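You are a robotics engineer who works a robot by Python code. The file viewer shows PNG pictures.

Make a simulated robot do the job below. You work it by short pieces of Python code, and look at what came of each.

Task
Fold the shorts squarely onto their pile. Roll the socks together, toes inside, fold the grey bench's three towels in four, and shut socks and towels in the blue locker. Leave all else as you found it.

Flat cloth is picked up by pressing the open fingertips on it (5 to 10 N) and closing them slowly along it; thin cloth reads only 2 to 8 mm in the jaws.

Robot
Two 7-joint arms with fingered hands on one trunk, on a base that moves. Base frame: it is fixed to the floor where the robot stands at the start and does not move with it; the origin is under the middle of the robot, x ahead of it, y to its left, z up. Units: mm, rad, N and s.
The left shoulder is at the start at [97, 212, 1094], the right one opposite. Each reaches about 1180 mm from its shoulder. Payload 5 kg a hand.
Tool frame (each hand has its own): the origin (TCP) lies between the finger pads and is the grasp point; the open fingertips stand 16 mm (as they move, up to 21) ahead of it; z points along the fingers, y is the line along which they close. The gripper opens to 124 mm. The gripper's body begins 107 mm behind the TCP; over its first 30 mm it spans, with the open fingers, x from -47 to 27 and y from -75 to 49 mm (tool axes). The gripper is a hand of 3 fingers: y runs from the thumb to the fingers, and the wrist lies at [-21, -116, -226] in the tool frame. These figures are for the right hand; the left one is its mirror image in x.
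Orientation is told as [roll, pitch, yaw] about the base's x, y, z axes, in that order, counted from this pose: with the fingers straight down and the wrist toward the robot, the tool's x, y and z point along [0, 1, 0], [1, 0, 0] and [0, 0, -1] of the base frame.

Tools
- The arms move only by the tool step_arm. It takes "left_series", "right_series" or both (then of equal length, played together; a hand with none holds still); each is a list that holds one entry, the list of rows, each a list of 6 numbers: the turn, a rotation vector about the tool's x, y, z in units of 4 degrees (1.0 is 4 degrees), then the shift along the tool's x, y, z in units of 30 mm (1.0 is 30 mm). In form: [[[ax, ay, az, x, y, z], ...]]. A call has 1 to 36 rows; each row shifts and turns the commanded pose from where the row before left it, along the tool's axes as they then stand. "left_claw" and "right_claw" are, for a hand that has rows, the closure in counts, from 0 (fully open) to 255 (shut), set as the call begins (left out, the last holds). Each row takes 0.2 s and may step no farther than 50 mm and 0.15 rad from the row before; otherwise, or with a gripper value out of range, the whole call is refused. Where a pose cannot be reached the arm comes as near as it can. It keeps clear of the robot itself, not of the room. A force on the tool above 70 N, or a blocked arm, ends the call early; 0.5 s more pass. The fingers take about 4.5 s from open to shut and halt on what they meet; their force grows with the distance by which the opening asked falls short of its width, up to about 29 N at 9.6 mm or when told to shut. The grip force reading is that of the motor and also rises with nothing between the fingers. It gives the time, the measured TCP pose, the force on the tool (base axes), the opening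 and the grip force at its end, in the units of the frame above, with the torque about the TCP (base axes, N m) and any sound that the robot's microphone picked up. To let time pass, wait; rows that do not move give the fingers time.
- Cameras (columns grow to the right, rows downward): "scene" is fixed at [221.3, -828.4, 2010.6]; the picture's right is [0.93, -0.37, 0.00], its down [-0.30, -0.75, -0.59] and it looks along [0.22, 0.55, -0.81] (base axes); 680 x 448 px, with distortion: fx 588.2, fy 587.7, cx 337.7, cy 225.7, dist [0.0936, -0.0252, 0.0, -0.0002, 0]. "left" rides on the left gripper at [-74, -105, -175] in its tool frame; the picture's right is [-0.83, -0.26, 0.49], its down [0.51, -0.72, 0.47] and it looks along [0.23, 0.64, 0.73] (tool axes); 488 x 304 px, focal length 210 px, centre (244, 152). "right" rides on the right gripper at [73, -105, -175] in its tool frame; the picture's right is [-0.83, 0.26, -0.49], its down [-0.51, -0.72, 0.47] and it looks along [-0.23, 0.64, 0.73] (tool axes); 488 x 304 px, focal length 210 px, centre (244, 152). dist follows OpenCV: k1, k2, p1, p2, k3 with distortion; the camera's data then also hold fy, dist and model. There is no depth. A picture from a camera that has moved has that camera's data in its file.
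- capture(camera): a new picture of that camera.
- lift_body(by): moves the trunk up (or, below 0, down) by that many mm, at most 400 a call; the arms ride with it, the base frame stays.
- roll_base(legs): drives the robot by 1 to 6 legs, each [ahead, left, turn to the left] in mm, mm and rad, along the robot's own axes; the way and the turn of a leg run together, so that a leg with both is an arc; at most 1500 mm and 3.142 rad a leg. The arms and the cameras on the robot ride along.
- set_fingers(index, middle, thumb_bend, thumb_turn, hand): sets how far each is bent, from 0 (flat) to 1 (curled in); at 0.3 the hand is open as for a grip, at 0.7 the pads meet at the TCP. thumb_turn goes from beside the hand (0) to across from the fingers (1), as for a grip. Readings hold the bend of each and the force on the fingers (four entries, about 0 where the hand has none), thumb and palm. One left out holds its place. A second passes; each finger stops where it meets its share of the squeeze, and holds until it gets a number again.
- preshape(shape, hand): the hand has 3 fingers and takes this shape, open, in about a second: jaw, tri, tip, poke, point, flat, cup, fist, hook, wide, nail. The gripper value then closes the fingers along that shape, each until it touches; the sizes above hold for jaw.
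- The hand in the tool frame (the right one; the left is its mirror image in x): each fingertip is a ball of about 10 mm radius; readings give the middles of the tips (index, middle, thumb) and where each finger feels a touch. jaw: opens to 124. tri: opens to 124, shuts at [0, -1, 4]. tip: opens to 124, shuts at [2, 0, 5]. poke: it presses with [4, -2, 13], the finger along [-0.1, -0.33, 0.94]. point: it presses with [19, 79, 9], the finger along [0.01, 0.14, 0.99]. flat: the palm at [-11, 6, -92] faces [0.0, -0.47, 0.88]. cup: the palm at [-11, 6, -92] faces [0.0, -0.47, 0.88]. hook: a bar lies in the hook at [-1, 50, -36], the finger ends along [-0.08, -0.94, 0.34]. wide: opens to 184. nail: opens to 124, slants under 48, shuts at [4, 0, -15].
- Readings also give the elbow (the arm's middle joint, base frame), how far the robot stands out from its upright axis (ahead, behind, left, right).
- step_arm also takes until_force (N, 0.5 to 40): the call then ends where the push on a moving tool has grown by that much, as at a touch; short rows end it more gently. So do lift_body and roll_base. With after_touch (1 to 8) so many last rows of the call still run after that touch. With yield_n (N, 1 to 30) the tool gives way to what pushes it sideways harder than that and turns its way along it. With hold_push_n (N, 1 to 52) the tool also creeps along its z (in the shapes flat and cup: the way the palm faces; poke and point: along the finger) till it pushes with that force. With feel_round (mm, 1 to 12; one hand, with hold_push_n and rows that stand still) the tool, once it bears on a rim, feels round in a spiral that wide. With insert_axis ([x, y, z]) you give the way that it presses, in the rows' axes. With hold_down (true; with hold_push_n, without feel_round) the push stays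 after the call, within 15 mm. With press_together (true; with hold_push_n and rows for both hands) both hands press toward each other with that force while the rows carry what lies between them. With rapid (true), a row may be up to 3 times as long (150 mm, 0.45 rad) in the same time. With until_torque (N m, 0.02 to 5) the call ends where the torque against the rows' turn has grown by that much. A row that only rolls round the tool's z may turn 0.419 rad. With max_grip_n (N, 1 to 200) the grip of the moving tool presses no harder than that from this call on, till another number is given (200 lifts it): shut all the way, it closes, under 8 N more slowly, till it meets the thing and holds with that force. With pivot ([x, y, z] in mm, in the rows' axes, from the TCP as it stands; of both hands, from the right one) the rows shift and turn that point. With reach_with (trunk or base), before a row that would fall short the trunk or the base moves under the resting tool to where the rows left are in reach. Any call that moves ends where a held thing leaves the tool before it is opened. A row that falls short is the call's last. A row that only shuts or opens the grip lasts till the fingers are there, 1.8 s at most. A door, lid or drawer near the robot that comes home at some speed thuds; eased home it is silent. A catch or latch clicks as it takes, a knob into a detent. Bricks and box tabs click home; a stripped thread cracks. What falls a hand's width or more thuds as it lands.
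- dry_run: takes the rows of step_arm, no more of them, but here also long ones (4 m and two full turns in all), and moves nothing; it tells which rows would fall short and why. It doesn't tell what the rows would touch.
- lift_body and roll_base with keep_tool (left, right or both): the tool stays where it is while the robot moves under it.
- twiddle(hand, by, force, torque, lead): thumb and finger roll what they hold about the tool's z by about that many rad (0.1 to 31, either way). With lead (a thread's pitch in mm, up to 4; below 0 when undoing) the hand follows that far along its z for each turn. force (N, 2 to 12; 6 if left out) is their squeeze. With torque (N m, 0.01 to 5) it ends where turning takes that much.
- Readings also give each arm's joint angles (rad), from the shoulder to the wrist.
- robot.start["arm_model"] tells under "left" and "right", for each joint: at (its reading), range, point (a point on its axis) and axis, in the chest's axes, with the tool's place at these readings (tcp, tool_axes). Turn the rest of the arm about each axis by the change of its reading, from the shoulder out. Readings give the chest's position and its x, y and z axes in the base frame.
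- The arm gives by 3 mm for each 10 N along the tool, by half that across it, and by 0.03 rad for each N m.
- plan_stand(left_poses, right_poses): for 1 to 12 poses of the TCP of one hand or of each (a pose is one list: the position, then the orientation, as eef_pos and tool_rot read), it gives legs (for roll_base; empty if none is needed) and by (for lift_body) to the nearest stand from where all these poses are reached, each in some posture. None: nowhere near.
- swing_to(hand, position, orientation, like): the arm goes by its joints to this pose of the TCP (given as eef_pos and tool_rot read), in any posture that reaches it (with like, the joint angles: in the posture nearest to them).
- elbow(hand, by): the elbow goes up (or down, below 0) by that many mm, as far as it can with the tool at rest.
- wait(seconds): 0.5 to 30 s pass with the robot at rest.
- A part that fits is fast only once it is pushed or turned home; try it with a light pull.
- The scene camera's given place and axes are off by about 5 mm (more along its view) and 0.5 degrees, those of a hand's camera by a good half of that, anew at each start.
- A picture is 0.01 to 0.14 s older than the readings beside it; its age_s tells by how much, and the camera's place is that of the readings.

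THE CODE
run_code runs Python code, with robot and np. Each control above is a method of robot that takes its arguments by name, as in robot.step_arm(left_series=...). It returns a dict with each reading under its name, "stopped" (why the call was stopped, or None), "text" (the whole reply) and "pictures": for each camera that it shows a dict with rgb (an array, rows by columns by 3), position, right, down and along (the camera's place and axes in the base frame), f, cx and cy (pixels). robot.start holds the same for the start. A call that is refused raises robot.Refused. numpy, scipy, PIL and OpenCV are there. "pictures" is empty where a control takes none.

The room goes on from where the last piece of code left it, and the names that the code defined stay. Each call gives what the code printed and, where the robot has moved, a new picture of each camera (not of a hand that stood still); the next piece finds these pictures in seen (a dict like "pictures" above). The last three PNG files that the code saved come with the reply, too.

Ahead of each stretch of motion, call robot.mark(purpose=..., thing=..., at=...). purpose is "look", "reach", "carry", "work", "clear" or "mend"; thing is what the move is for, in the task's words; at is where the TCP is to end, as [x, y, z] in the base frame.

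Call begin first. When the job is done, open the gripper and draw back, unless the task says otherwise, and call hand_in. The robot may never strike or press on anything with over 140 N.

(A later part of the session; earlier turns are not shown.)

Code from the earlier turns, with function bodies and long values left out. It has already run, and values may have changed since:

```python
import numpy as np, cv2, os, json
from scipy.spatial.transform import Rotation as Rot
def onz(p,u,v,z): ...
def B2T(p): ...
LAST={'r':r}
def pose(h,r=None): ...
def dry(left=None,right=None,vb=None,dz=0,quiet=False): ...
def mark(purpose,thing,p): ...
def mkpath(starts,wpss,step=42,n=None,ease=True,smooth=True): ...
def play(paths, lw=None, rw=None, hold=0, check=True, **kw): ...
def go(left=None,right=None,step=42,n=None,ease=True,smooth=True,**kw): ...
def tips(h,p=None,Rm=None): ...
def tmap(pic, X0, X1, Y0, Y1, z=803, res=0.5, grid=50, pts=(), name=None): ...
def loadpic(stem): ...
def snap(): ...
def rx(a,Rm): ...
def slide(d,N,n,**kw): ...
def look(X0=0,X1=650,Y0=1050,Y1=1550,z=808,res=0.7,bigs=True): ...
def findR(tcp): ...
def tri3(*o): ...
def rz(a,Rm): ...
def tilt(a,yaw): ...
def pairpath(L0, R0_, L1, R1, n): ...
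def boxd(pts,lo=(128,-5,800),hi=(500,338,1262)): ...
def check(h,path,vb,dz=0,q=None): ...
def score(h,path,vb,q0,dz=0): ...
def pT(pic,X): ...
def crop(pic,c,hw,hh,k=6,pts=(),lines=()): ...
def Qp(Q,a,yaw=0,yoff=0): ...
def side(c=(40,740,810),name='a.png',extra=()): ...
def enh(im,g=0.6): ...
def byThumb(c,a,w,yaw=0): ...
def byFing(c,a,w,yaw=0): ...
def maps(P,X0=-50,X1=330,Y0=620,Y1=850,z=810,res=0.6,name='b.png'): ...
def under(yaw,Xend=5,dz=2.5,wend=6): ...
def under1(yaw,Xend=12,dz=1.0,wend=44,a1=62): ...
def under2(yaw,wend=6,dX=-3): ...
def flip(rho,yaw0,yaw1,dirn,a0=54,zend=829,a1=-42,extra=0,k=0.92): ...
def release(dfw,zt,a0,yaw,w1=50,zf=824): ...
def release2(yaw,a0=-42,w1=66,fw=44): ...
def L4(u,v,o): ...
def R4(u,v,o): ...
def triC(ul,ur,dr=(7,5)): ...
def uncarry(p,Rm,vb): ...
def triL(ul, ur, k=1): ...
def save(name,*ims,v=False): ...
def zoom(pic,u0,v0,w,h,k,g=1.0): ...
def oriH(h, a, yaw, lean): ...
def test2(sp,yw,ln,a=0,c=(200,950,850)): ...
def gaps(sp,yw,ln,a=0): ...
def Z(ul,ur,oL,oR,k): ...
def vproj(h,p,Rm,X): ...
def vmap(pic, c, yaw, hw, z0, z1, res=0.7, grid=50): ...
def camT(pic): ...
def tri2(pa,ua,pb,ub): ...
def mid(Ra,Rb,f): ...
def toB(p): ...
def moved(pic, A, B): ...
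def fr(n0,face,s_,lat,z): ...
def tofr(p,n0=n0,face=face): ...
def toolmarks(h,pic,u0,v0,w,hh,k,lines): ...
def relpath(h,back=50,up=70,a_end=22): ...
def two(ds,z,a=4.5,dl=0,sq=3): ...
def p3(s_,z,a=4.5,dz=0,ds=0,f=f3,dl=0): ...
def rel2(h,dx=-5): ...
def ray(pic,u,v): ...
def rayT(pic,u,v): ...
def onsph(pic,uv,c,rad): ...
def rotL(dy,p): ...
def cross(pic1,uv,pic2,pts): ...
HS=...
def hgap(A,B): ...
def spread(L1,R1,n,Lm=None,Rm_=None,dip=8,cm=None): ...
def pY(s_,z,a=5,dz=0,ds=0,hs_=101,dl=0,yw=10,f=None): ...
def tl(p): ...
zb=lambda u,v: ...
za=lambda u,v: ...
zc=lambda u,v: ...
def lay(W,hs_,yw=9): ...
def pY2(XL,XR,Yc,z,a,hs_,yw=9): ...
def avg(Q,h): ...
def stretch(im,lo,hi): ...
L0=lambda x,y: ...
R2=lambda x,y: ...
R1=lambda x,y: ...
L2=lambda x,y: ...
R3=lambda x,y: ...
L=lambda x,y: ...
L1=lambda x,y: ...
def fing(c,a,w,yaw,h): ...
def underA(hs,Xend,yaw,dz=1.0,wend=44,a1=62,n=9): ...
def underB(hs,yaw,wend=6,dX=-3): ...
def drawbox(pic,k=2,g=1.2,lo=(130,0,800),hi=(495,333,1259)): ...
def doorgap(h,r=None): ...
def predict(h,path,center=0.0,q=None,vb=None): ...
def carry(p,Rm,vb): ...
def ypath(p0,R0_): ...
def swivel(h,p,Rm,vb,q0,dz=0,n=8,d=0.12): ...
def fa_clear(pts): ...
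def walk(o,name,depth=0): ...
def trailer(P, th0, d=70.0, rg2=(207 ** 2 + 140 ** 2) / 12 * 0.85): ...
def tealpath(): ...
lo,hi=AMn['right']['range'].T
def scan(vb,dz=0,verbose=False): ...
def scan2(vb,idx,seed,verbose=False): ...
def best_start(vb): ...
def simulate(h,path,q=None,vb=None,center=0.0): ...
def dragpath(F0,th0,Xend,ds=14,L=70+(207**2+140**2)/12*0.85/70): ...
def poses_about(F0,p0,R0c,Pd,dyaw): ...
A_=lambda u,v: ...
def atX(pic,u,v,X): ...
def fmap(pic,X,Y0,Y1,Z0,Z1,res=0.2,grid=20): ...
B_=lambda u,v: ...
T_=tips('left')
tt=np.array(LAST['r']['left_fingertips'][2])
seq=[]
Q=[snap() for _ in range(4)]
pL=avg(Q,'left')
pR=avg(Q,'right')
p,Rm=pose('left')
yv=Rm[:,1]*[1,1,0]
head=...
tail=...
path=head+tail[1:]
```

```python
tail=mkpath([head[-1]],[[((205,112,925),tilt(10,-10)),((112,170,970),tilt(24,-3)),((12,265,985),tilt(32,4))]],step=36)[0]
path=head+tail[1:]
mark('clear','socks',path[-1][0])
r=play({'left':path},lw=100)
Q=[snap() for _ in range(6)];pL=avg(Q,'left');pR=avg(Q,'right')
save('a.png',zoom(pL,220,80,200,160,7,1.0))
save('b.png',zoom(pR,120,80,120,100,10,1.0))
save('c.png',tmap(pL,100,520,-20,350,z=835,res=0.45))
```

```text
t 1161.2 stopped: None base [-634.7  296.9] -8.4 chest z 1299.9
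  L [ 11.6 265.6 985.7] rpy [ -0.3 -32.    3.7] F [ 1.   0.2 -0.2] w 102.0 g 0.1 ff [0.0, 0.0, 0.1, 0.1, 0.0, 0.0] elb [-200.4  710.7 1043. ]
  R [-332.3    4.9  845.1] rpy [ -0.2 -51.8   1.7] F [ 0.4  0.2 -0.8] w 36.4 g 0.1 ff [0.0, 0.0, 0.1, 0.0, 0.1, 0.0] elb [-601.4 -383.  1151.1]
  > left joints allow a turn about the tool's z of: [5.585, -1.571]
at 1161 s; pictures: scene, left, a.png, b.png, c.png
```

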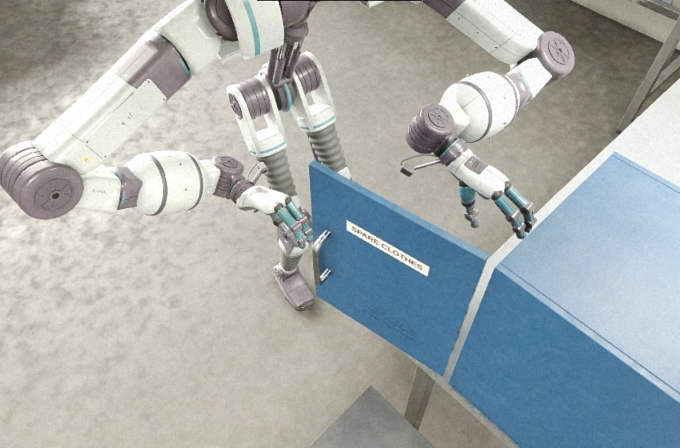

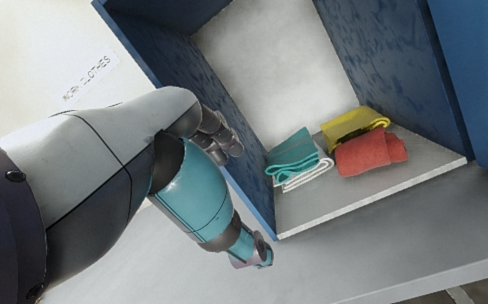

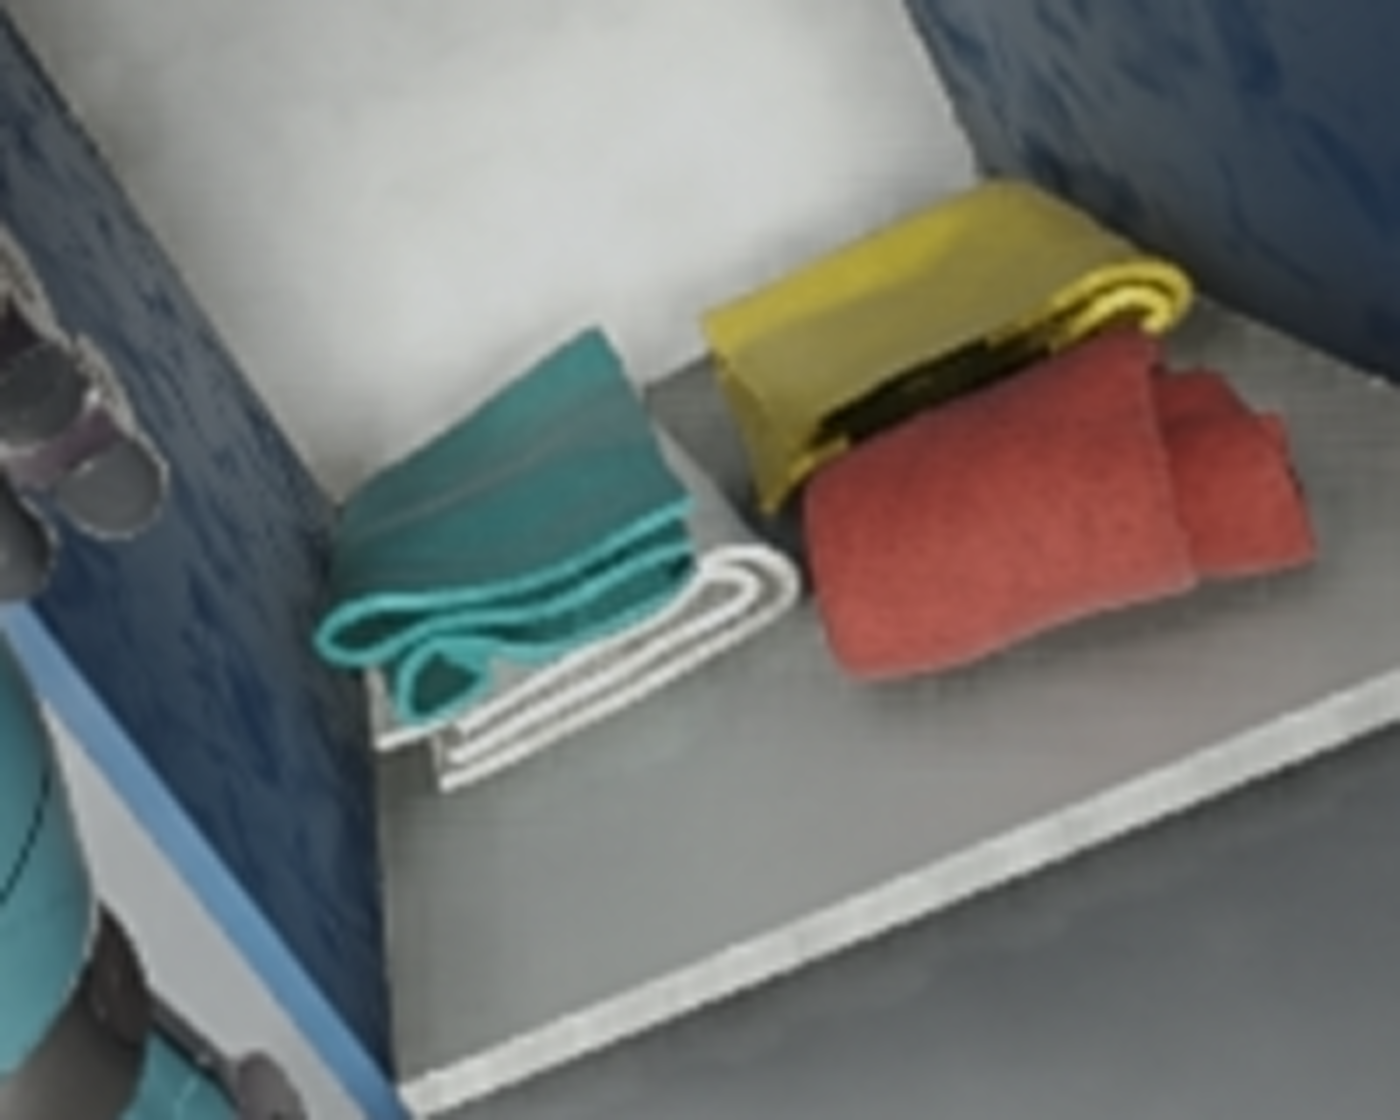

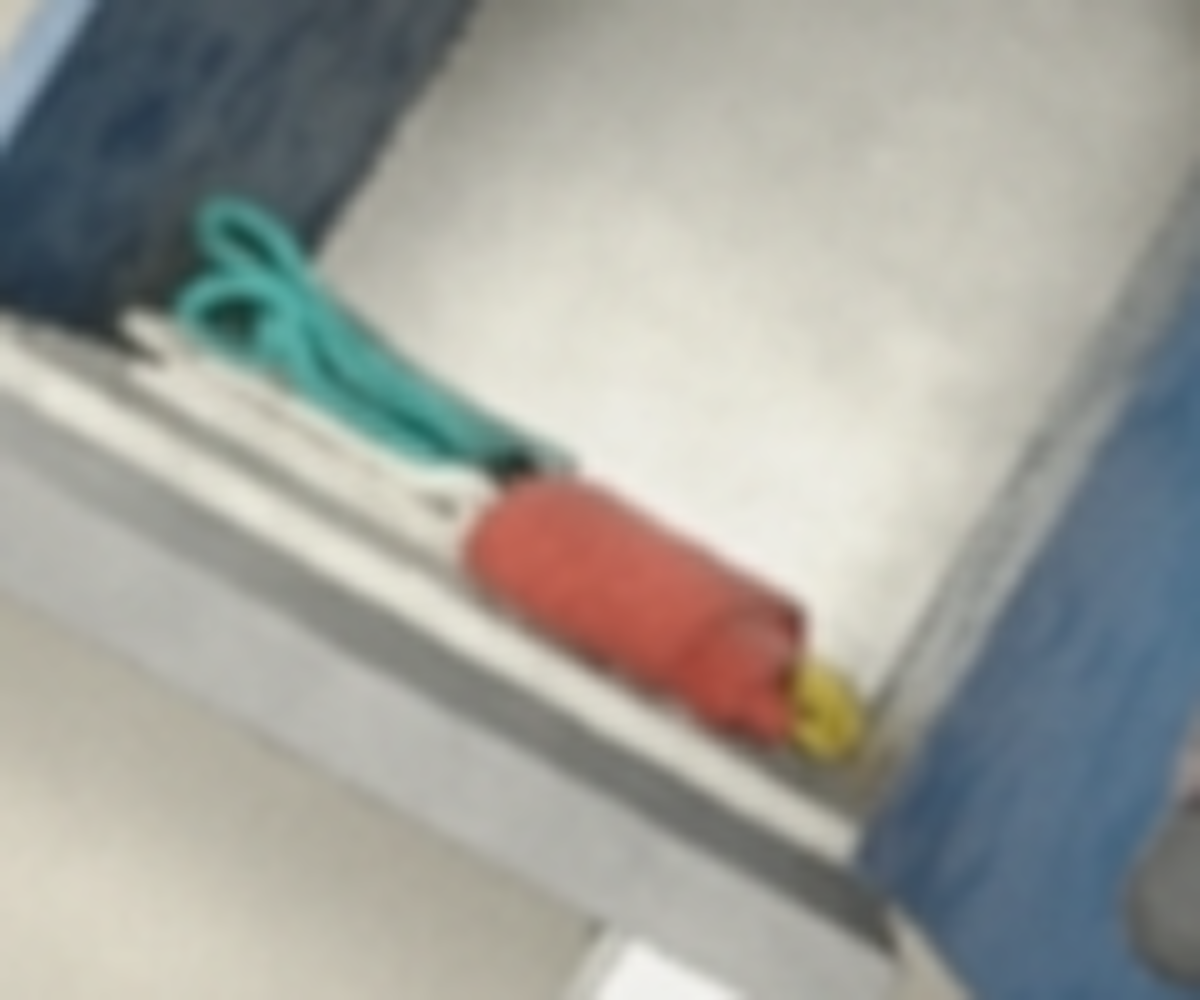

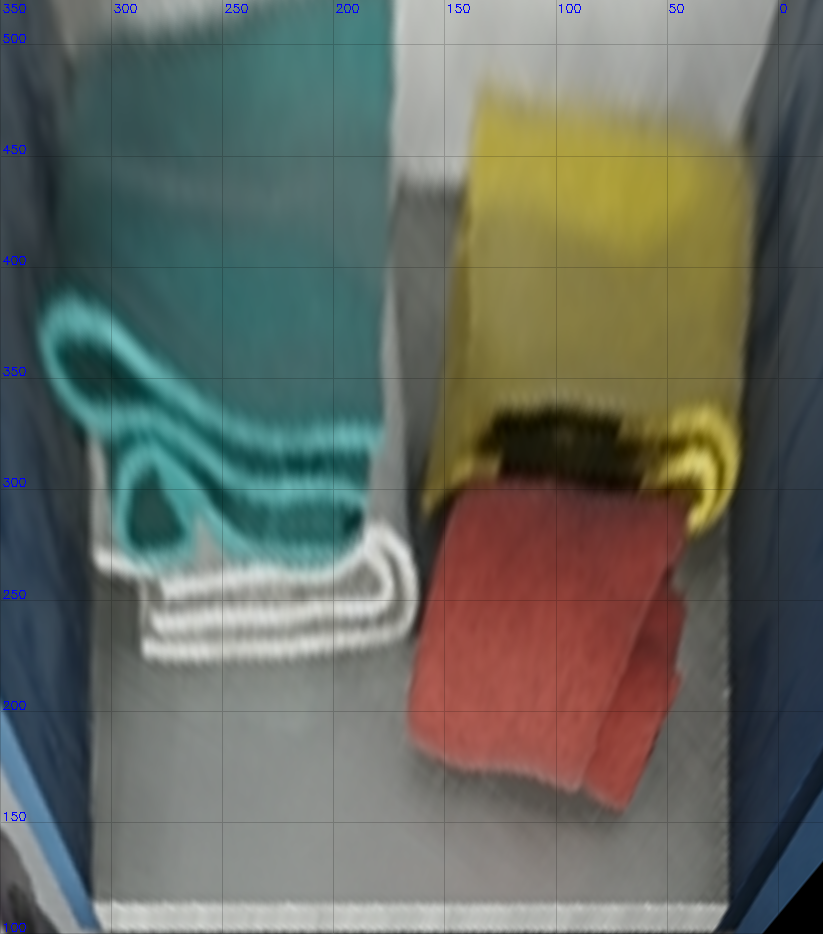

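```python
sc=robot.capture(camera='scene')['pictures']['scene']
save('a.png',zoom(sc,280,140,250,260,4,1.0))
save('b.png',zoom(pR,190,0,220,230,5,0.9))
```

```text
at 1161 s; pictures: a.png, b.png
```

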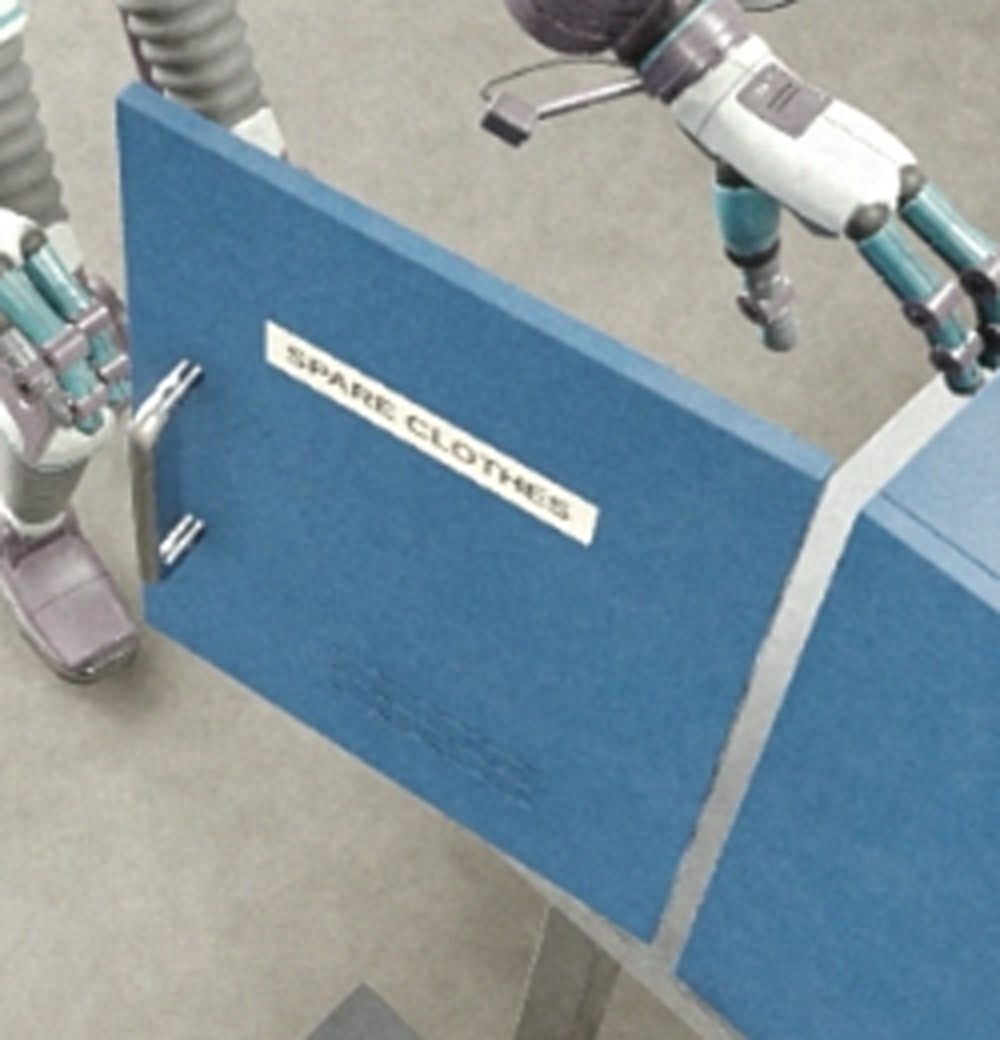

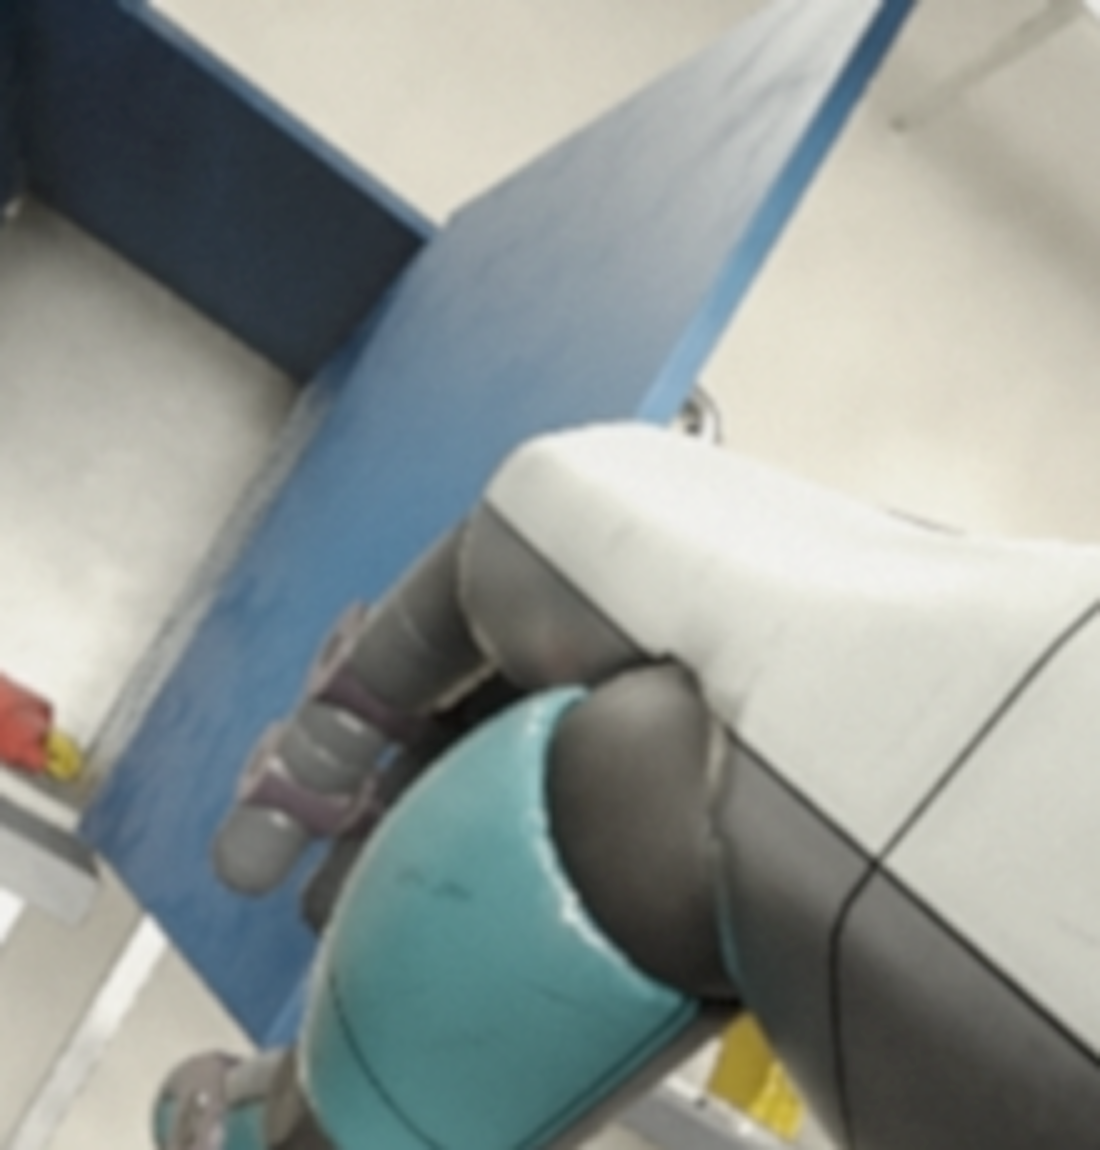

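```python
S_=lambda u,v:(280+u/4-0.4,140+v/4-0.4)
pts=dict(tipTopOut=(117,99),tipTopIn=(137,81),hingeTopOut=(824,481),hingeTopIn=(838,462),wallTopOut=(861,511))
D={k:B2T(onz(sc,*S_(*v),1259)) for k,v in pts.items()};print({k:v.round() for k,v in D.items()})
for z in(802,808,815):print(z,B2T(onz(sc,*S_(145,624),z)).round(),B2T(onz(sc,*S_(650,945),z)).round(),B2T(onz(sc,*S_(675,972),z)).round())
a,b=D['hingeTopOut'][:2],D['tipTopOut'][:2];u=(b-a)/np.linalg.norm(b-a);n=np.array([u[1],-u[0]]);print('len',np.linalg.norm(b-a),'phi',np.degrees(np.arctan2(-u[0],u[1])),n)
def ondoor(uv,off=0):
    o_,d_=rayT(sc,*S_(*uv));t=((a-n*off-o_[:2])@n)/(d_[:2]@n);X=o_+d_*t;return round((X[:2]-a)@u),round(X[2])
print('handle feet',ondoor((193,368)),ondoor((195,522)),'label',ondoor((268,322)),ondoor((590,545)))
for off in(30,40,50):print(off,ondoor((143,432),off),ondoor((150,575),off))
R_=lambda u,v:(190+u/5-0.4,v/5-0.4)
print('tip bottom inner (right cam)',tri2(pR,R_(262,1045),sc,S_(160,610)))
for uv in((690,385),(910,5),(640,410)):
    o_,d_=rayT(pR,*R_(*uv));print((o_+d_*(-222-o_[0])/d_[0]).round())
```

```text
{'tipTopOut': array([-219.,  -61., 1259.]), 'tipTopIn': array([-220.,  -47., 1259.]), 'hingeTopOut': array([ 111.,   -1., 1259.]), 'hingeTopIn': array([ 109.,   10., 1259.]), 'wallTopOut': array([ 128.,   -2., 1259.])}
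802 [-221.  -61.  802.] [109.  -0. 802.] [127.  -2. 802.]
808 [-218.  -63.  808.] [110.  -3. 808.] [128.  -5. 808.]
815 [-215.  -66.  815.] [111.  -6. 815.] [129.  -7. 815.]
len 334.8571025677713 phi 100.32209403036893 [-0.2  1. ]
handle feet (297, 1091) (298, 951) label (255, 1162) (84, 1133)
30 (306, 1065) (307, 929)
40 (298, 1084) (298, 951)
50 (290, 1103) (290, 973)
tip bottom inner (right cam) (array([-217.4,  -44.9,  808.1]), [5.7, 5.7])
[-222.  -49. 1065.]
[-222.  -49. 1216.]
[-222.  -39. 1048.]
at 1161 s; pictures: none, as the robot has not moved
```

```python
HG=np.array([110.,7.]);RHO=285;ZC=1190;TA=70
ft=np.array(LAST['r']['right_fingertips'][:2])
def doorpose(phi,psi,gap=0,rho=RHO):
    f=np.radians(phi);u=np.array([-np.sin(f),np.cos(f),0]);n=np.array([np.cos(f),np.sin(f),0])
    R_=tilt(TA,psi);T=ft@R_.T;k=int(np.argmax(T@n))
    c=np.array([*HG,ZC])+rho*u-n*(13+gap)
    return c-T[0]-n*max(0,(T[1]-T[0])@n),R_
for nm,fpsi in(('a',lambda f:np.interp(f,[0,30,60,100],[0,28,45,55])),('b',lambda f:np.interp(f,[0,30,60,100],[10,35,50,58]))):
    pre=doorpose(100.3,fpsi(100),gap=25)
    app=mkpath([pose('right')],[[((-325,-95,960),tilt(58,18)),((-250,-130,1110),tilt(68,42)),pre]],step=42)[0]
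    arc=[doorpose(f,fpsi(f)) for f in np.arange(100,-1,-5)]
    o=simulate('right',app+arc);print(nm,len(app))
    for (p_,R_),(q,e,pts) in list(zip(app+arc,o))[1::3]+[(arc[-1],o[-1])]: print(' ',p_.round(),np.round(q,2).tolist(),round(e),pts[3].round())
    print(dry(right=app[1::2]+[app[-1]]+arc,quiet=True))
```

```text
a 13
  [-332.  -33.  877.] [1.07, 1.47, -2.13, 2.39, -1.62, -1.34, 2.27] 0 [-647. -397. 1221.]
  [-324.  -97.  965.] [1.18, 1.81, -2.0, 2.37, -1.95, -1.05, 2.77] 0 [-749. -381. 1340.]
  [-280. -126. 1069.] [-0.2, 2.21, -0.77, 2.28, -1.89, -1.63, 3.0] 0 [-504. -344. 1498.]
  [-206. -118. 1145.] [-0.44, 2.57, -0.62, 2.19, -1.82, -2.01, 3.0] 47 [-348. -244. 1535.]
  [-170.  -71. 1166.] [-0.41, 2.57, -0.48, 2.21, -1.81, -1.92, 3.0] 65 [-352. -240. 1544.]
  [-178.    3. 1166.] [-0.36, 2.57, -0.39, 2.35, -1.71, -1.76, 3.0] 27 [-363. -236. 1561.]
  [-166.   77. 1166.] [-0.35, 2.56, -0.22, 2.44, -1.56, -1.62, 2.96] 0 [-360. -232. 1562.]
  [-136.  145. 1166.] [-0.45, 2.57, 0.03, 2.5, -1.31, -1.55, 2.78] 0 [-329. -228. 1535.]
  [ -91.  203. 1166.] [-0.61, 2.57, 0.36, 2.5, -1.0, -1.52, 2.54] 0 [-290. -225. 1485.]
  [ -32.  247. 1166.] [-0.84, 2.57, 0.72, 2.42, -0.73, -1.52, 2.27] 0 [-251. -221. 1407.]
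  [  35.  276. 1166.] [-1.15, 2.57, 1.14, 2.29, -0.58, -1.52, 1.93] 15 [-230. -217. 1292.]
  [  82.  284. 1166.] [-1.15, 2.57, 1.19, 2.22, -0.49, -1.5, 1.89] 60 [-230. -216. 1293.]
right hand would fall short: row 5, 6, 7, 8, 9, 10, 11, 12, 24, 25, 26, 27, 28 (row 5: joint 2, 6, 7 at its end (1 is at the shoulder); short by 29.0 mm and 0.07 rad; the last pose is in reach with the trunk moved by -50.0 mm; with reach_with the robot looks for a place from which the rows are in reach)
b 13
  [-332.  -33.  877.] [1.07, 1.47, -2.13, 2.39, -1.62, -1.34, 2.27] 0 [-647. -397. 1221.]
  [-324.  -97.  965.] [1.18, 1.81, -2.0, 2.37, -1.95, -1.05, 2.77] 0 [-749. -381. 1340.]
  [-280. -126. 1070.] [-0.2, 2.21, -0.77, 2.28, -1.89, -1.63, 3.0] 0 [-502. -344. 1499.]
  [-205. -118. 1146.] [-0.45, 2.57, -0.61, 2.17, -1.84, -2.01, 3.0] 51 [-347. -244. 1534.]
  [-170.  -71. 1166.] [-0.42, 2.57, -0.47, 2.18, -1.85, -1.93, 3.0] 72 [-348. -241. 1540.]
  [-177.    3. 1166.] [-0.37, 2.57, -0.38, 2.32, -1.76, -1.77, 3.0] 37 [-358. -236. 1556.]
  [-165.   76. 1166.] [-0.36, 2.57, -0.21, 2.4, -1.62, -1.62, 3.0] 6 [-358. -232. 1560.]
  [-135.  144. 1166.] [-0.44, 2.57, 0.02, 2.45, -1.4, -1.51, 2.87] 0 [-334. -228. 1540.]
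  [ -90.  202. 1166.] [-0.57, 2.57, 0.3, 2.45, -1.12, -1.45, 2.67] 0 [-299. -225. 1500.]
  [ -33.  245. 1166.] [-0.75, 2.57, 0.61, 2.39, -0.85, -1.42, 2.43] 0 [-264. -222. 1440.]
  [  33.  273. 1166.] [-1.03, 2.57, 0.99, 2.28, -0.65, -1.43, 2.11] 0 [-234. -218. 1338.]
  [  80.  282. 1166.] [-1.15, 2.57, 1.17, 2.19, -0.57, -1.41, 1.96] 22 [-230. -216. 1293.]
right hand would fall short: row 5, 6, 7, 8, 9, 10, 11, 12, 13, 25, 26, 27, 28 (row 5: joint 2, 6, 7 at its end (1 is at the shoulder); short by 31.0 mm and 0.087 rad; the last pose is in reach with the trunk moved by -50.0 mm; with reach_with the robot looks for a place from which the rows are in reach)
at 1161 s; pictures: scene
```

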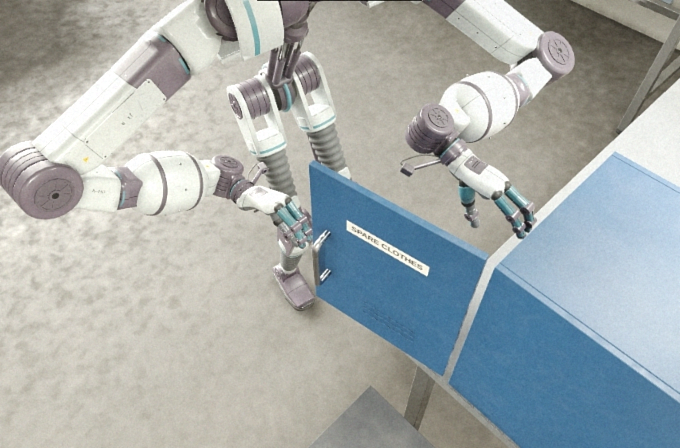

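```python
print(HS.round())
def handle_gap(p_,R_,phi):
    f=np.radians(phi);u=np.array([-np.sin(f),np.cos(f),0]);n=np.array([np.cos(f),np.sin(f),0]);b=np.array([*HG,0])+298*u
    H_=np.array([b-n*o_+[0,0,z] for o_,z in[(0,951),(13,951),(26,951)]+[(40,z) for z in np.arange(951,1092,10)]])
    a=p_+HS[:,:3]@R_.T
    dh=(np.linalg.norm(a[:,None]-H_[None],axis=2)-HS[:,3][:,None]-7).min()
    return round(dh)
ZC=878;TA=55;RHO=285
for nm,fpsi in(('a',lambda f:np.interp(f,[0,30,60,100],[0,22,38,50])),):
    pre=doorpose(100.3,fpsi(100),gap=25)
    app=mkpath([pose('right')],[[((-315,-85,850),tilt(53,22)),((-245,-125,856),tilt(55,42)),pre]],step=42)[0]
    phis=np.arange(100,-1,-5);arc=[doorpose(f,fpsi(f)) for f in phis]
    o=simulate('right',app+arc);print(nm,len(app))
    for (p_,R_),(q,e,pts) in list(zip(app+arc,o))[1::3]+[(arc[-1],o[-1])]: print(' ',p_.round(),np.round(q,2).tolist(),round(e),pts[3].round(),pts[5].round())
    print([handle_gap(*a,f) for a,f in zip(arc,phis)])
    print(dry(right=app[1::2]+[app[-1]]+arc,quiet=True))
```

```text
[[   0.    0.    2.   22.]
 [  12.   38.  -22.   14.]
 [ -16.   38.  -22.   14.]
 [  12.   56.  -45.   15.]
 [ -16.   56.  -45.   15.]
 [  14.   45.  -95.   16.]
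 [ -22.   45.  -95.   16.]
 [ -10.    5. -120.   38.]
 [ -10.  -40. -145.   38.]
 [   3.  -35.  -40.   18.]
 [   5.  -55.  -80.   28.]
 [ -18.  -85. -190.   48.]
 [ -21. -116. -226.   55.]
 [  73. -105. -175.   22.]
 [  78. -117. -189.   22.]]
a 9
  [-328.  -41.  847.] [1.09, 1.47, -2.14, 2.31, -1.65, -1.27, 2.36] 0 [-643. -397. 1219.] [-570. -106.  893.]
  [-287. -112.  853.] [0.93, 1.6, -1.72, 2.06, -2.14, -1.0, 3.0] 4 [-673. -399. 1270.] [-489. -260.  892.]
  [-189. -110.  858.] [1.85, 1.35, -2.57, 1.91, -2.13, -1.04, 3.0] 65 [-557. -399. 1250.] [-371. -262.  872.]
  [-180.  -51.  858.] [1.87, 1.29, -2.57, 1.97, -2.09, -0.98, 3.0] 38 [-530. -395. 1250.] [-350. -223.  884.]
  [-182.   24.  858.] [1.84, 1.23, -2.53, 2.06, -1.95, -0.93, 2.9] 0 [-503. -389. 1242.] [-348. -165.  893.]
  [-164.   97.  858.] [1.71, 1.11, -2.42, 2.14, -1.66, -0.94, 2.6] 0 [-452. -370. 1210.] [-345.  -79.  893.]
  [-129.  163.  858.] [1.61, 0.94, -2.29, 2.17, -1.35, -1.05, 2.32] 0 [-392. -333. 1167.] [-329.   10.  893.]
  [-79. 218. 858.] [1.54, 0.77, -2.18, 2.14, -1.09, -1.19, 2.13] 0 [-334. -280. 1128.] [-299.   94.  893.]
  [-17. 258. 858.] [1.49, 0.6, -2.05, 2.04, -0.89, -1.34, 2.01] 0 [-289. -220. 1094.] [-255.  174.  893.]
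  [ 53. 281. 858.] [1.46, 0.45, -1.94, 1.89, -0.73, -1.45, 1.94] 0 [-256. -158. 1070.] [-197.  244.  893.]
  [ 76. 284. 858.] [1.45, 0.41, -1.91, 1.83, -0.69, -1.48, 1.93] 0 [-247. -139. 1064.] [-175.  263.  893.]
[1, 0, 0, 0, 0, 0, 0, 0, 0, -1, -1, -1, -1, 0, 0, 0, 0, 0, 0, 0, 1]
right hand would fall short: row 5, 16, 17, 18, 19, 20, 21, 22, 23, 24, 25, 26 (row 5: joint 2, 7 at its end (1 is at the shoulder); short by 11.0 mm and 0.017 rad; another posture of the arm reaches the last pose; with reach_with the robot looks for a place from which the rows are in reach)
at 1161 s; pictures: scene
```

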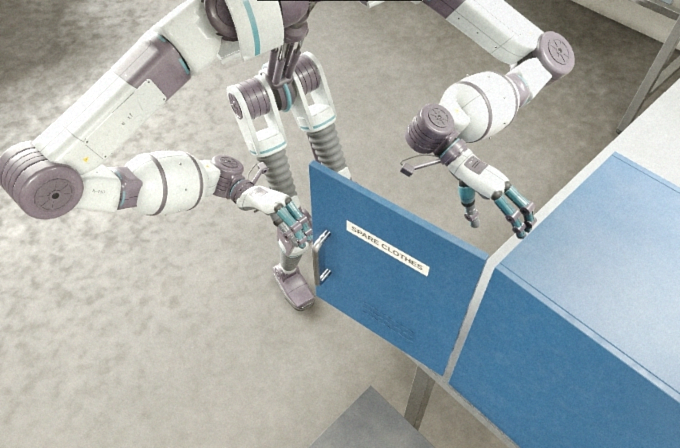

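```python
def shake(psi,pitch=0):
    R_=np.array([[0,0,1.],[0,-1,0],[1,0,0]])  # columns: x up, y right, z ahead
    return Rot.from_euler('z',psi,degrees=True).as_matrix()@Rot.from_euler('y',pitch,degrees=True).as_matrix()@R_
print(np.linalg.det(shake(0)))
def hpose(phi,psi,back=0,z=1020,pitch=0):
    f=np.radians(phi);u=np.array([-np.sin(f),np.cos(f),0]);n=np.array([np.cos(f),np.sin(f),0]);R_=shake(psi,pitch)
    return np.array([*HG,z])+298*u-40*n-R_[:,2]*back,R_
for nm,z,pitch,fpsi in(('grip',1015,5,lambda f:np.interp(f,[0,40,100],[25,48,75])),('grip2',1015,0,lambda f:np.interp(f,[0,40,100],[15,42,80])),('low',890,10,lambda f:np.interp(f,[0,40,100],[25,48,72]))):
    pre=hpose(100.3,fpsi(100),55,z,pitch)
    p0_,R0_=pose('right')
    app=mkpath([(p0_,R0_)],[[(np.array([-300,-105,(845+z)/2]),mid(R0_,pre[1],0.55)),pre]],step=42)[0]
    phis=np.arange(100,-1,-5);arc=[hpose(f,fpsi(f),0,z,pitch) for f in phis]
    o=simulate('right',app+arc);print(nm,len(app),'margin',round(float(min(np.minimum(x[0]-lo,hi-x[0]).min() for x in o)),2))
    for (p_,R_),(q,e,pts) in list(zip(app+arc,o))[2::4]+[(arc[-1],o[-1])]: print(' ',p_.round(),np.round(q,2).tolist(),round(e),pts[3].round(),pts[5].round())
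    print(dry(right=app[1::2]+[app[-1]]+arc,quiet=True))
```

```text
1.0
grip 14 margin 0.0
  [-328.  -40.  870.] [1.11, 1.54, -2.11, 2.39, -1.53, -1.2, 2.55] 0 [-663. -399. 1245.] [-567. -101.  931.]
  [-305.  -99.  921.] [2.55, 2.57, -2.57, 2.31, -1.06, 0.47, 2.54] 14 [-955. -153. 1049.] [-522. -229.  992.]
  [-245. -130.  982.] [2.73, 2.38, -2.57, 2.15, -0.89, 0.66, 3.0] 11 [-875. -233. 1037.] [-438. -305. 1016.]
  [-177.  -84. 1015.] [2.28, 1.67, -2.57, 2.11, 0.66, 0.53, 1.94] 0 [-698. -394. 1255.] [-347. -273. 1013.]
  [-190.   19. 1015.] [2.1, 1.53, -2.57, 2.36, 1.59, 0.61, 0.94] 0 [-639. -402. 1268.] [-388. -140. 1013.]
  [-168.  121. 1015.] [1.9, 1.12, -2.49, 2.49, 2.11, 1.14, 0.47] 0 [-451. -375. 1251.] [-389.   -6. 1013.]
  [-112.  210. 1015.] [1.75, 0.76, -2.26, 2.44, 2.42, 1.53, 0.31] 0 [-307. -283. 1195.] [-350.  119. 1013.]
  [ -30.  273. 1015.] [1.67, 0.5, -2.05, 2.26, 2.66, 1.74, 0.25] 0 [-231. -185. 1156.] [-280.  232. 1013.]
  [  70.  305. 1015.] [1.65, 0.33, -1.9, 1.99, 2.82, 1.8, 0.23] 0 [-195. -111. 1140.] [-184.  314. 1013.]
  [  70.  305. 1015.] [1.65, 0.33, -1.9, 1.99, 2.82, 1.8, 0.23] 0 [-195. -111. 1140.] [-184.  314. 1013.]
right hand would fall short: row 3, 4, 5, 6, 7, 8, 9, 10, 11, 12, 13, 14, 15, 16, 17, 18, 19, 20, 25, 26, 27, 28, 29 (row 3: joint 7 at its end (1 is at the shoulder); short by 19.0 mm and 0.122 rad; the last pose is in reach with the trunk moved by 50.0 mm; with reach_with the robot looks for a place from which the rows are in reach)
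grip2 14 margin 0.0
  [-328.  -40.  870.] [1.11, 1.55, -2.11, 2.39, -1.54, -1.17, 2.58] 0 [-667. -399. 1249.] [-566. -106.  932.]
  [-305.  -99.  922.] [2.58, 2.57, -2.57, 2.28, -1.02, 0.55, 2.53] 12 [-946. -154. 1039.] [-515. -241.  986.]
  [-243. -131.  980.] [2.82, 2.44, -2.57, 2.09, -0.87, 0.82, 3.0] 24 [-862. -215. 1006.] [-432. -324. 1003.]
  [-177.  -84. 1015.] [2.22, 1.58, -2.57, 2.03, 0.68, 0.7, 1.97] 0 [-659. -401. 1267.] [-330. -286.  994.]
  [-190.   19. 1015.] [2.05, 1.48, -2.56, 2.32, 1.49, 0.72, 1.08] 0 [-616. -403. 1268.] [-384. -144.  994.]
  [-168.  121. 1015.] [1.82, 1.09, -2.46, 2.46, 2.04, 1.25, 0.53] 0 [-437. -367. 1231.] [-393.    4.  994.]
  [-112.  210. 1015.] [1.64, 0.71, -2.2, 2.41, 2.36, 1.67, 0.32] 0 [-301. -264. 1155.] [-357.  145.  994.]
  [ -30.  273. 1015.] [1.56, 0.44, -1.98, 2.2, 2.58, 1.9, 0.23] 0 [-233. -157. 1109.] [-283.  267.  994.]
  [  70.  305. 1015.] [1.54, 0.26, -1.82, 1.89, 2.71, 1.97, 0.2] 0 [-201.  -73. 1092.] [-178.  358.  994.]
  [  70.  305. 1015.] [1.54, 0.26, -1.82, 1.89, 2.71, 1.97, 0.2] 0 [-201.  -73. 1092.] [-178.  358.  994.]
right hand would fall short: row 3, 4, 5, 6, 7, 8, 9, 10, 11, 12, 13, 14, 15, 16, 17, 18, 19, 20, 25, 26, 27, 28, 29 (row 3: joint 7 at its end (1 is at the shoulder); short by 26.0 mm and 0.175 rad; the last pose is in reach with the trunk moved by 50.0 mm; with reach_with the robot looks for a place from which the rows are in reach)
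low 13 margin 0.0
  [-327.  -44.  851.] [1.1, 1.5, -2.12, 2.35, -1.52, -1.22, 2.57] 0 [-654. -398. 1233.] [-567. -103.  914.]
  [-301. -104.  867.] [1.94, 1.84, -2.57, 2.37, -1.37, -0.52, 3.0] 62 [-786. -370. 1265.] [-507. -176.  980.]
  [-226. -134.  891.] [1.89, 1.61, -2.45, 1.99, 0.93, 0.68, 1.4] 0 [-680. -398. 1265.] [-413. -302.  924.]
  [-183.  -59.  890.] [1.81, 1.42, -2.42, 2.03, 1.23, 0.72, 1.27] 0 [-592. -402. 1252.] [-369. -231.  908.]
  [-188.   45.  890.] [1.64, 1.27, -2.37, 2.22, 1.75, 0.9, 0.7] 0 [-526. -390. 1216.] [-396. -100.  908.]
  [-157.  145.  890.] [1.52, 0.98, -2.26, 2.29, 2.11, 1.22, 0.39] 0 [-418. -340. 1149.] [-383.   31.  908.]
  [-94. 228. 890.] [1.44, 0.7, -2.1, 2.21, 2.37, 1.46, 0.24] 0 [-329. -255. 1088.] [-335.  150.  908.]
  [ -6. 284. 890.] [1.4, 0.47, -1.93, 2.02, 2.56, 1.62, 0.18] 0 [-273. -164. 1050.] [-258.  256.  908.]
  [ 70. 305. 890.] [1.4, 0.34, -1.83, 1.82, 2.67, 1.67, 0.16] 0 [-245. -105. 1039.] [-184.  314.  908.]
right hand would fall short: row 3, 4, 5, 6, 7, 8, 9, 10, 11, 12, 13, 14, 15, 16, 17, 18 (row 3: joint 7 at its end (1 is at the shoulder); short by 18.0 mm and 0.14 rad; another posture of the arm reaches the last pose; with reach_with the robot looks for a place from which the rows are in reach)
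at 1161 s; pictures: scene
```

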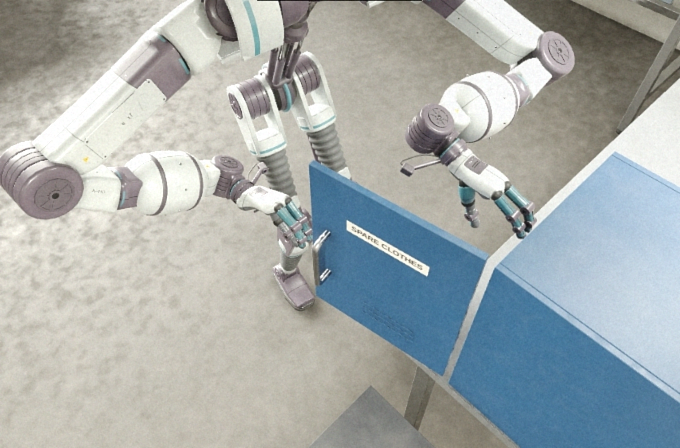

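```python
ZC=872;TA=50;RHO=295
def door_gap(p_,R_,phi):
    f=np.radians(phi);u=np.array([-np.sin(f),np.cos(f),0]);n=np.array([np.cos(f),np.sin(f),0])
    a=p_+HS[1:,:3]@R_.T-[*HG,0];du=np.maximum(a@u-335,0);dn=np.maximum(np.maximum(-(a@n),a@n-15),0)
    g=np.hypot(du,dn)-HS[1:,3];return round(g.min()),int(g.argmin())+1
fpsi=lambda f:np.interp(f,[0,30,60,100],[4,22,32,32])
pre=doorpose(100.3,fpsi(100),gap=28)
app=mkpath([pose('right')],[[((-305,-75,848),tilt(51,16)),((-245,-118,851),tilt(50,28)),pre]],step=36)[0]
phis=np.arange(100,-1,-5);arc=[doorpose(f,fpsi(f)) for f in phis]
o=simulate('right',app+arc);print(len(app),'margin',round(float(min(np.minimum(x[0]-lo,hi-x[0]).min() for x in o)),2))
for (p_,R_),(q,e,pts) in list(zip(app+arc,o))[1::3]+[(arc[-1],o[-1])]: print(' ',p_.round(),np.round(q,2).tolist(),round(e),pts[3].round(),pts[5].round())
print('app',[door_gap(*a,100.3) for a in app]);print('arc',[door_gap(*a,f) for a,f in zip(arc,phis)][::3])
print('handle',[handle_gap(*a,100.3) for a in app],[handle_gap(*a,f) for a,f in zip(arc,phis)][::2])
print('lowest',round((arc[-1][0]+HS[:11,:3]@arc[-1][1].T)[:,2].__sub__(HS[:11,3]).min()),tips('right',*arc[-1]).round().tolist())
LP=(np.array([-255,500,850.]),tilt(52,-18))
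pl_=mkpath([pose('left')],[[((-110,400,935),tilt(42,-8)),LP]],step=36)[0];print(len(pl_))
print(dry(right=app[1::2]+[app[-1]]+arc,quiet=True)[:300]);print(dry(left=pl_,quiet=True)[:300]);print([hgap(LP,a)[0] for a in arc][-8:])
```

```text
9 margin 0.0
  [-325.  -34.  846.] [1.08, 1.44, -2.13, 2.33, -1.59, -1.3, 2.3] 0 [-635. -396. 1209.] [-568.  -89.  896.]
  [-272. -108.  850.] [1.24, 1.6, -2.02, 2.14, -1.9, -0.93, 2.81] 0 [-676. -399. 1268.] [-491. -226.  904.]
  [-190. -109.  854.] [1.93, 1.47, -2.57, 2.02, -1.98, -0.83, 3.0] 2 [-616. -403. 1261.] [-391. -253.  909.]
  [-187.  -49.  854.] [1.88, 1.39, -2.55, 2.1, -1.83, -0.84, 2.82] 0 [-576. -401. 1255.] [-385. -198.  910.]
  [-187.   26.  854.] [1.79, 1.26, -2.51, 2.19, -1.61, -0.9, 2.57] 0 [-519. -392. 1237.] [-386. -123.  910.]
  [-168.   98.  854.] [1.72, 1.1, -2.44, 2.23, -1.4, -0.98, 2.38] 0 [-448. -368. 1209.] [-367.  -51.  910.]
  [-132.  163.  854.] [1.65, 0.92, -2.33, 2.23, -1.17, -1.09, 2.2] 0 [-378. -327. 1175.] [-339.   26.  910.]
  [-81. 217. 854.] [1.61, 0.75, -2.23, 2.17, -0.96, -1.2, 2.09] 0 [-318. -276. 1147.] [-299.   99.  910.]
  [-18. 257. 854.] [1.58, 0.59, -2.12, 2.07, -0.77, -1.31, 2.02] 0 [-273. -220. 1123.] [-250.  169.  910.]
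  [ 50. 280. 854.] [1.55, 0.46, -2.01, 1.92, -0.62, -1.39, 1.98] 0 [-241. -167. 1105.] [-192.  228.  910.]
  [ 74. 283. 854.] [1.55, 0.43, -1.99, 1.87, -0.58, -1.41, 1.97] 0 [-233. -151. 1101.] [-171.  245.  910.]
app [(88, 2), (81, 2), (72, 2), (63, 1), (51, 1), (42, 1), (35, 1), (32, 1), (28, 1)]
arc [(0, 1), (4, 1), (7, 1), (10, 1), (11, 1), (13, 1), (14, 1)]
handle [131, 122, 111, 98, 78, 57, 32, 12, 4] [3, 4, 4, 3, 3, 3, 4, 4, 5, 5, 5]
lowest 831 [[95.0, 292.0, 872.0], [97.0, 269.0, 872.0], [58.0, 282.0, 830.0]]
13
every row is in reach
left hand would fall short: row 5, 6, 7, 8, 9, 10, 11, 12, 13 (row 5: joint 4 at its end (1 is at the shoulder); short by 12.0 mm and 0.017 rad; another posture of the arm reaches the last pose; with reach_with the robot looks for a place from which the rows are in reach)
[250, 227, 202, 179, 159, 145, 138, 138]
at 1161 s; pictures: scene
```

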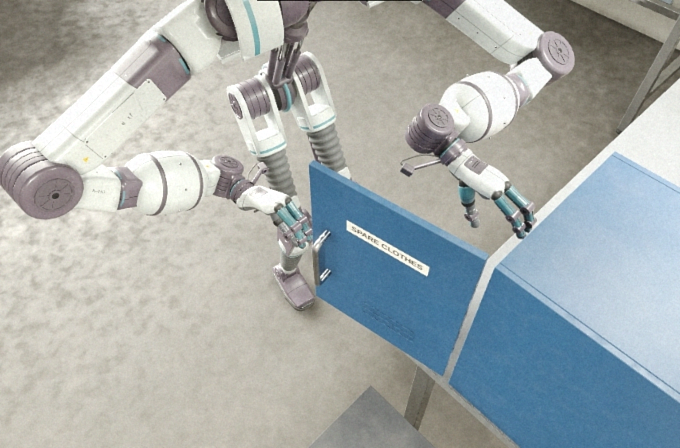

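```python
fpsi=lambda f:np.interp(f,[0,30,60,100],[4,21,29,25])
pre=doorpose(100.3,fpsi(100),gap=26)
wr=[((-305,-70,848),tilt(51,12)),((-248,-112,851),tilt(50,21)),pre]
LP=(np.array([-225,500,850.]),tilt(58,-20))
wl=[((-75,365,925),tilt(48,-5)),((-160,440,875),tilt(55,-14)),LP]
pa=mkpath([pose('left'),pose('right')],[wl,wr],step=40);print(len(pa[0]))
phis=np.arange(100,-1,-5);arc=[doorpose(f,fpsi(f)) for f in phis]
o=simulate('right',pa[1]+arc);print('R margin',round(float(min(np.minimum(x[0]-lo,hi-x[0]).min() for x in o)),2))
o=simulate('left',pa[0]);print('L q4',[round(x[0][3],2) for x in o],o[-1][2][3].round())
print('app',[door_gap(*a,100.3)[0] for a in pa[1]]);print('arc',[door_gap(*a,f) for a,f in zip(arc,phis)][::3])
print('handle',[handle_gap(*a,100.3) for a in pa[1]])
print(dry(left=pa[0],right=pa[1],quiet=True)[:400]);print([hgap(LP,a)[0] for a in arc][-6:],[tips('left',*x)[2].round().tolist() for x in pa[0][:6]])
```

```text
11
R margin 0.15
L q4 [np.float64(2.33), np.float64(2.37), np.float64(2.41), np.float64(2.43), np.float64(2.43), np.float64(2.42), np.float64(2.4), np.float64(2.37), np.float64(2.34), np.float64(2.31), np.float64(2.29)] [-433.  941. 1160.]
app [90, 84, 77, 71, 63, 54, 45, 36, 29, 27, 24]
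arc [(-2, 1), (3, 1), (6, 1), (9, 1), (11, 1), (12, 1), (13, 1)]
handle [132, 126, 117, 110, 101, 88, 73, 55, 31, 11, 4]
every row is in reach
[201, 178, 157, 140, 129, 126] [[-45.0, 274.0, 942.0], [-60.0, 297.0, 926.0], [-80.0, 325.0, 907.0], [-100.0, 352.0, 888.0], [-122.0, 378.0, 870.0], [-146.0, 403.0, 852.0]]
at 1161 s; pictures: scene
```

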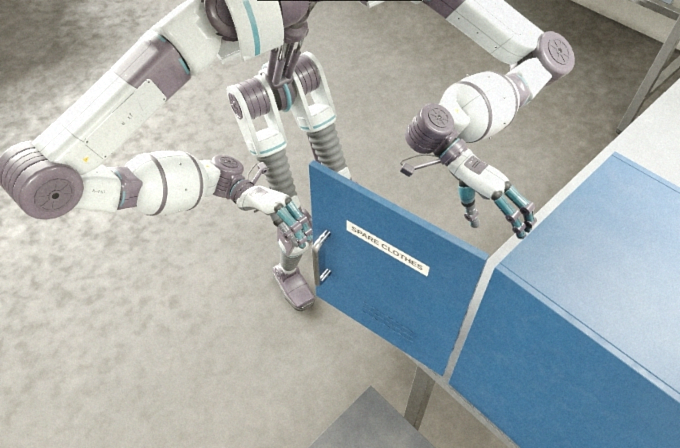

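```python
ZC=867
pre=doorpose(100.3,fpsi(100),gap=26)
wr=[((-305,-70,846),tilt(51,12)),((-248,-112,847),tilt(50,21)),pre]
pa=mkpath([pose('left'),pose('right')],[wl,wr],step=40)
mark('reach','locker door',pre[0])
r=play({'left':pa[0],'right':pa[1]})
print(r['right_joint angles'],tips('right').round())
Q=[snap() for _ in range(3)];pL=avg(Q,'left');pR=avg(Q,'right');sc=robot.capture(camera='scene')['pictures']['scene']
save('a.png',zoom(pR,0,0,488,304,3,1.0))
save('b.png',zoom(sc,220,160,200,200,5,1.0))
```

```text
t 1163.9 stopped: None base [-634.7  296.9] -8.4 chest z 1299.9
  L [-227.   498.4  851.4] rpy [  0.6 -57.8 -20.2] F [1.  0.6 0.1] w 102.0 g 0.1 ff [0.1, 0.0, 0.0, 0.0, 0.0, 0.0] elb [-432.6  941.2 1160. ]
  R [-180.1  -98.3  849.8] rpy [  0.  -50.1  25. ] F [ 0.1 -0.4 -0.2] w 36.4 g 0.0 ff [0.0, 0.1, 0.1, 0.0, 0.1, 0.0] elb [-629.2 -400.7 1236.9]
  > left joints allow a turn about the tool's z of: [1.571, -1.396]
  > right joints allow a turn about the tool's z of: [3.316, -0.698]
[1.295, 1.484, -1.913, 2.066, -1.82, -0.792, 2.836] [[-164.  -82.  868.]
 [-154. -103.  868.]
 [-195. -105.  826.]]
at 1164 s; pictures: scene, right, left, a.png, b.png
```

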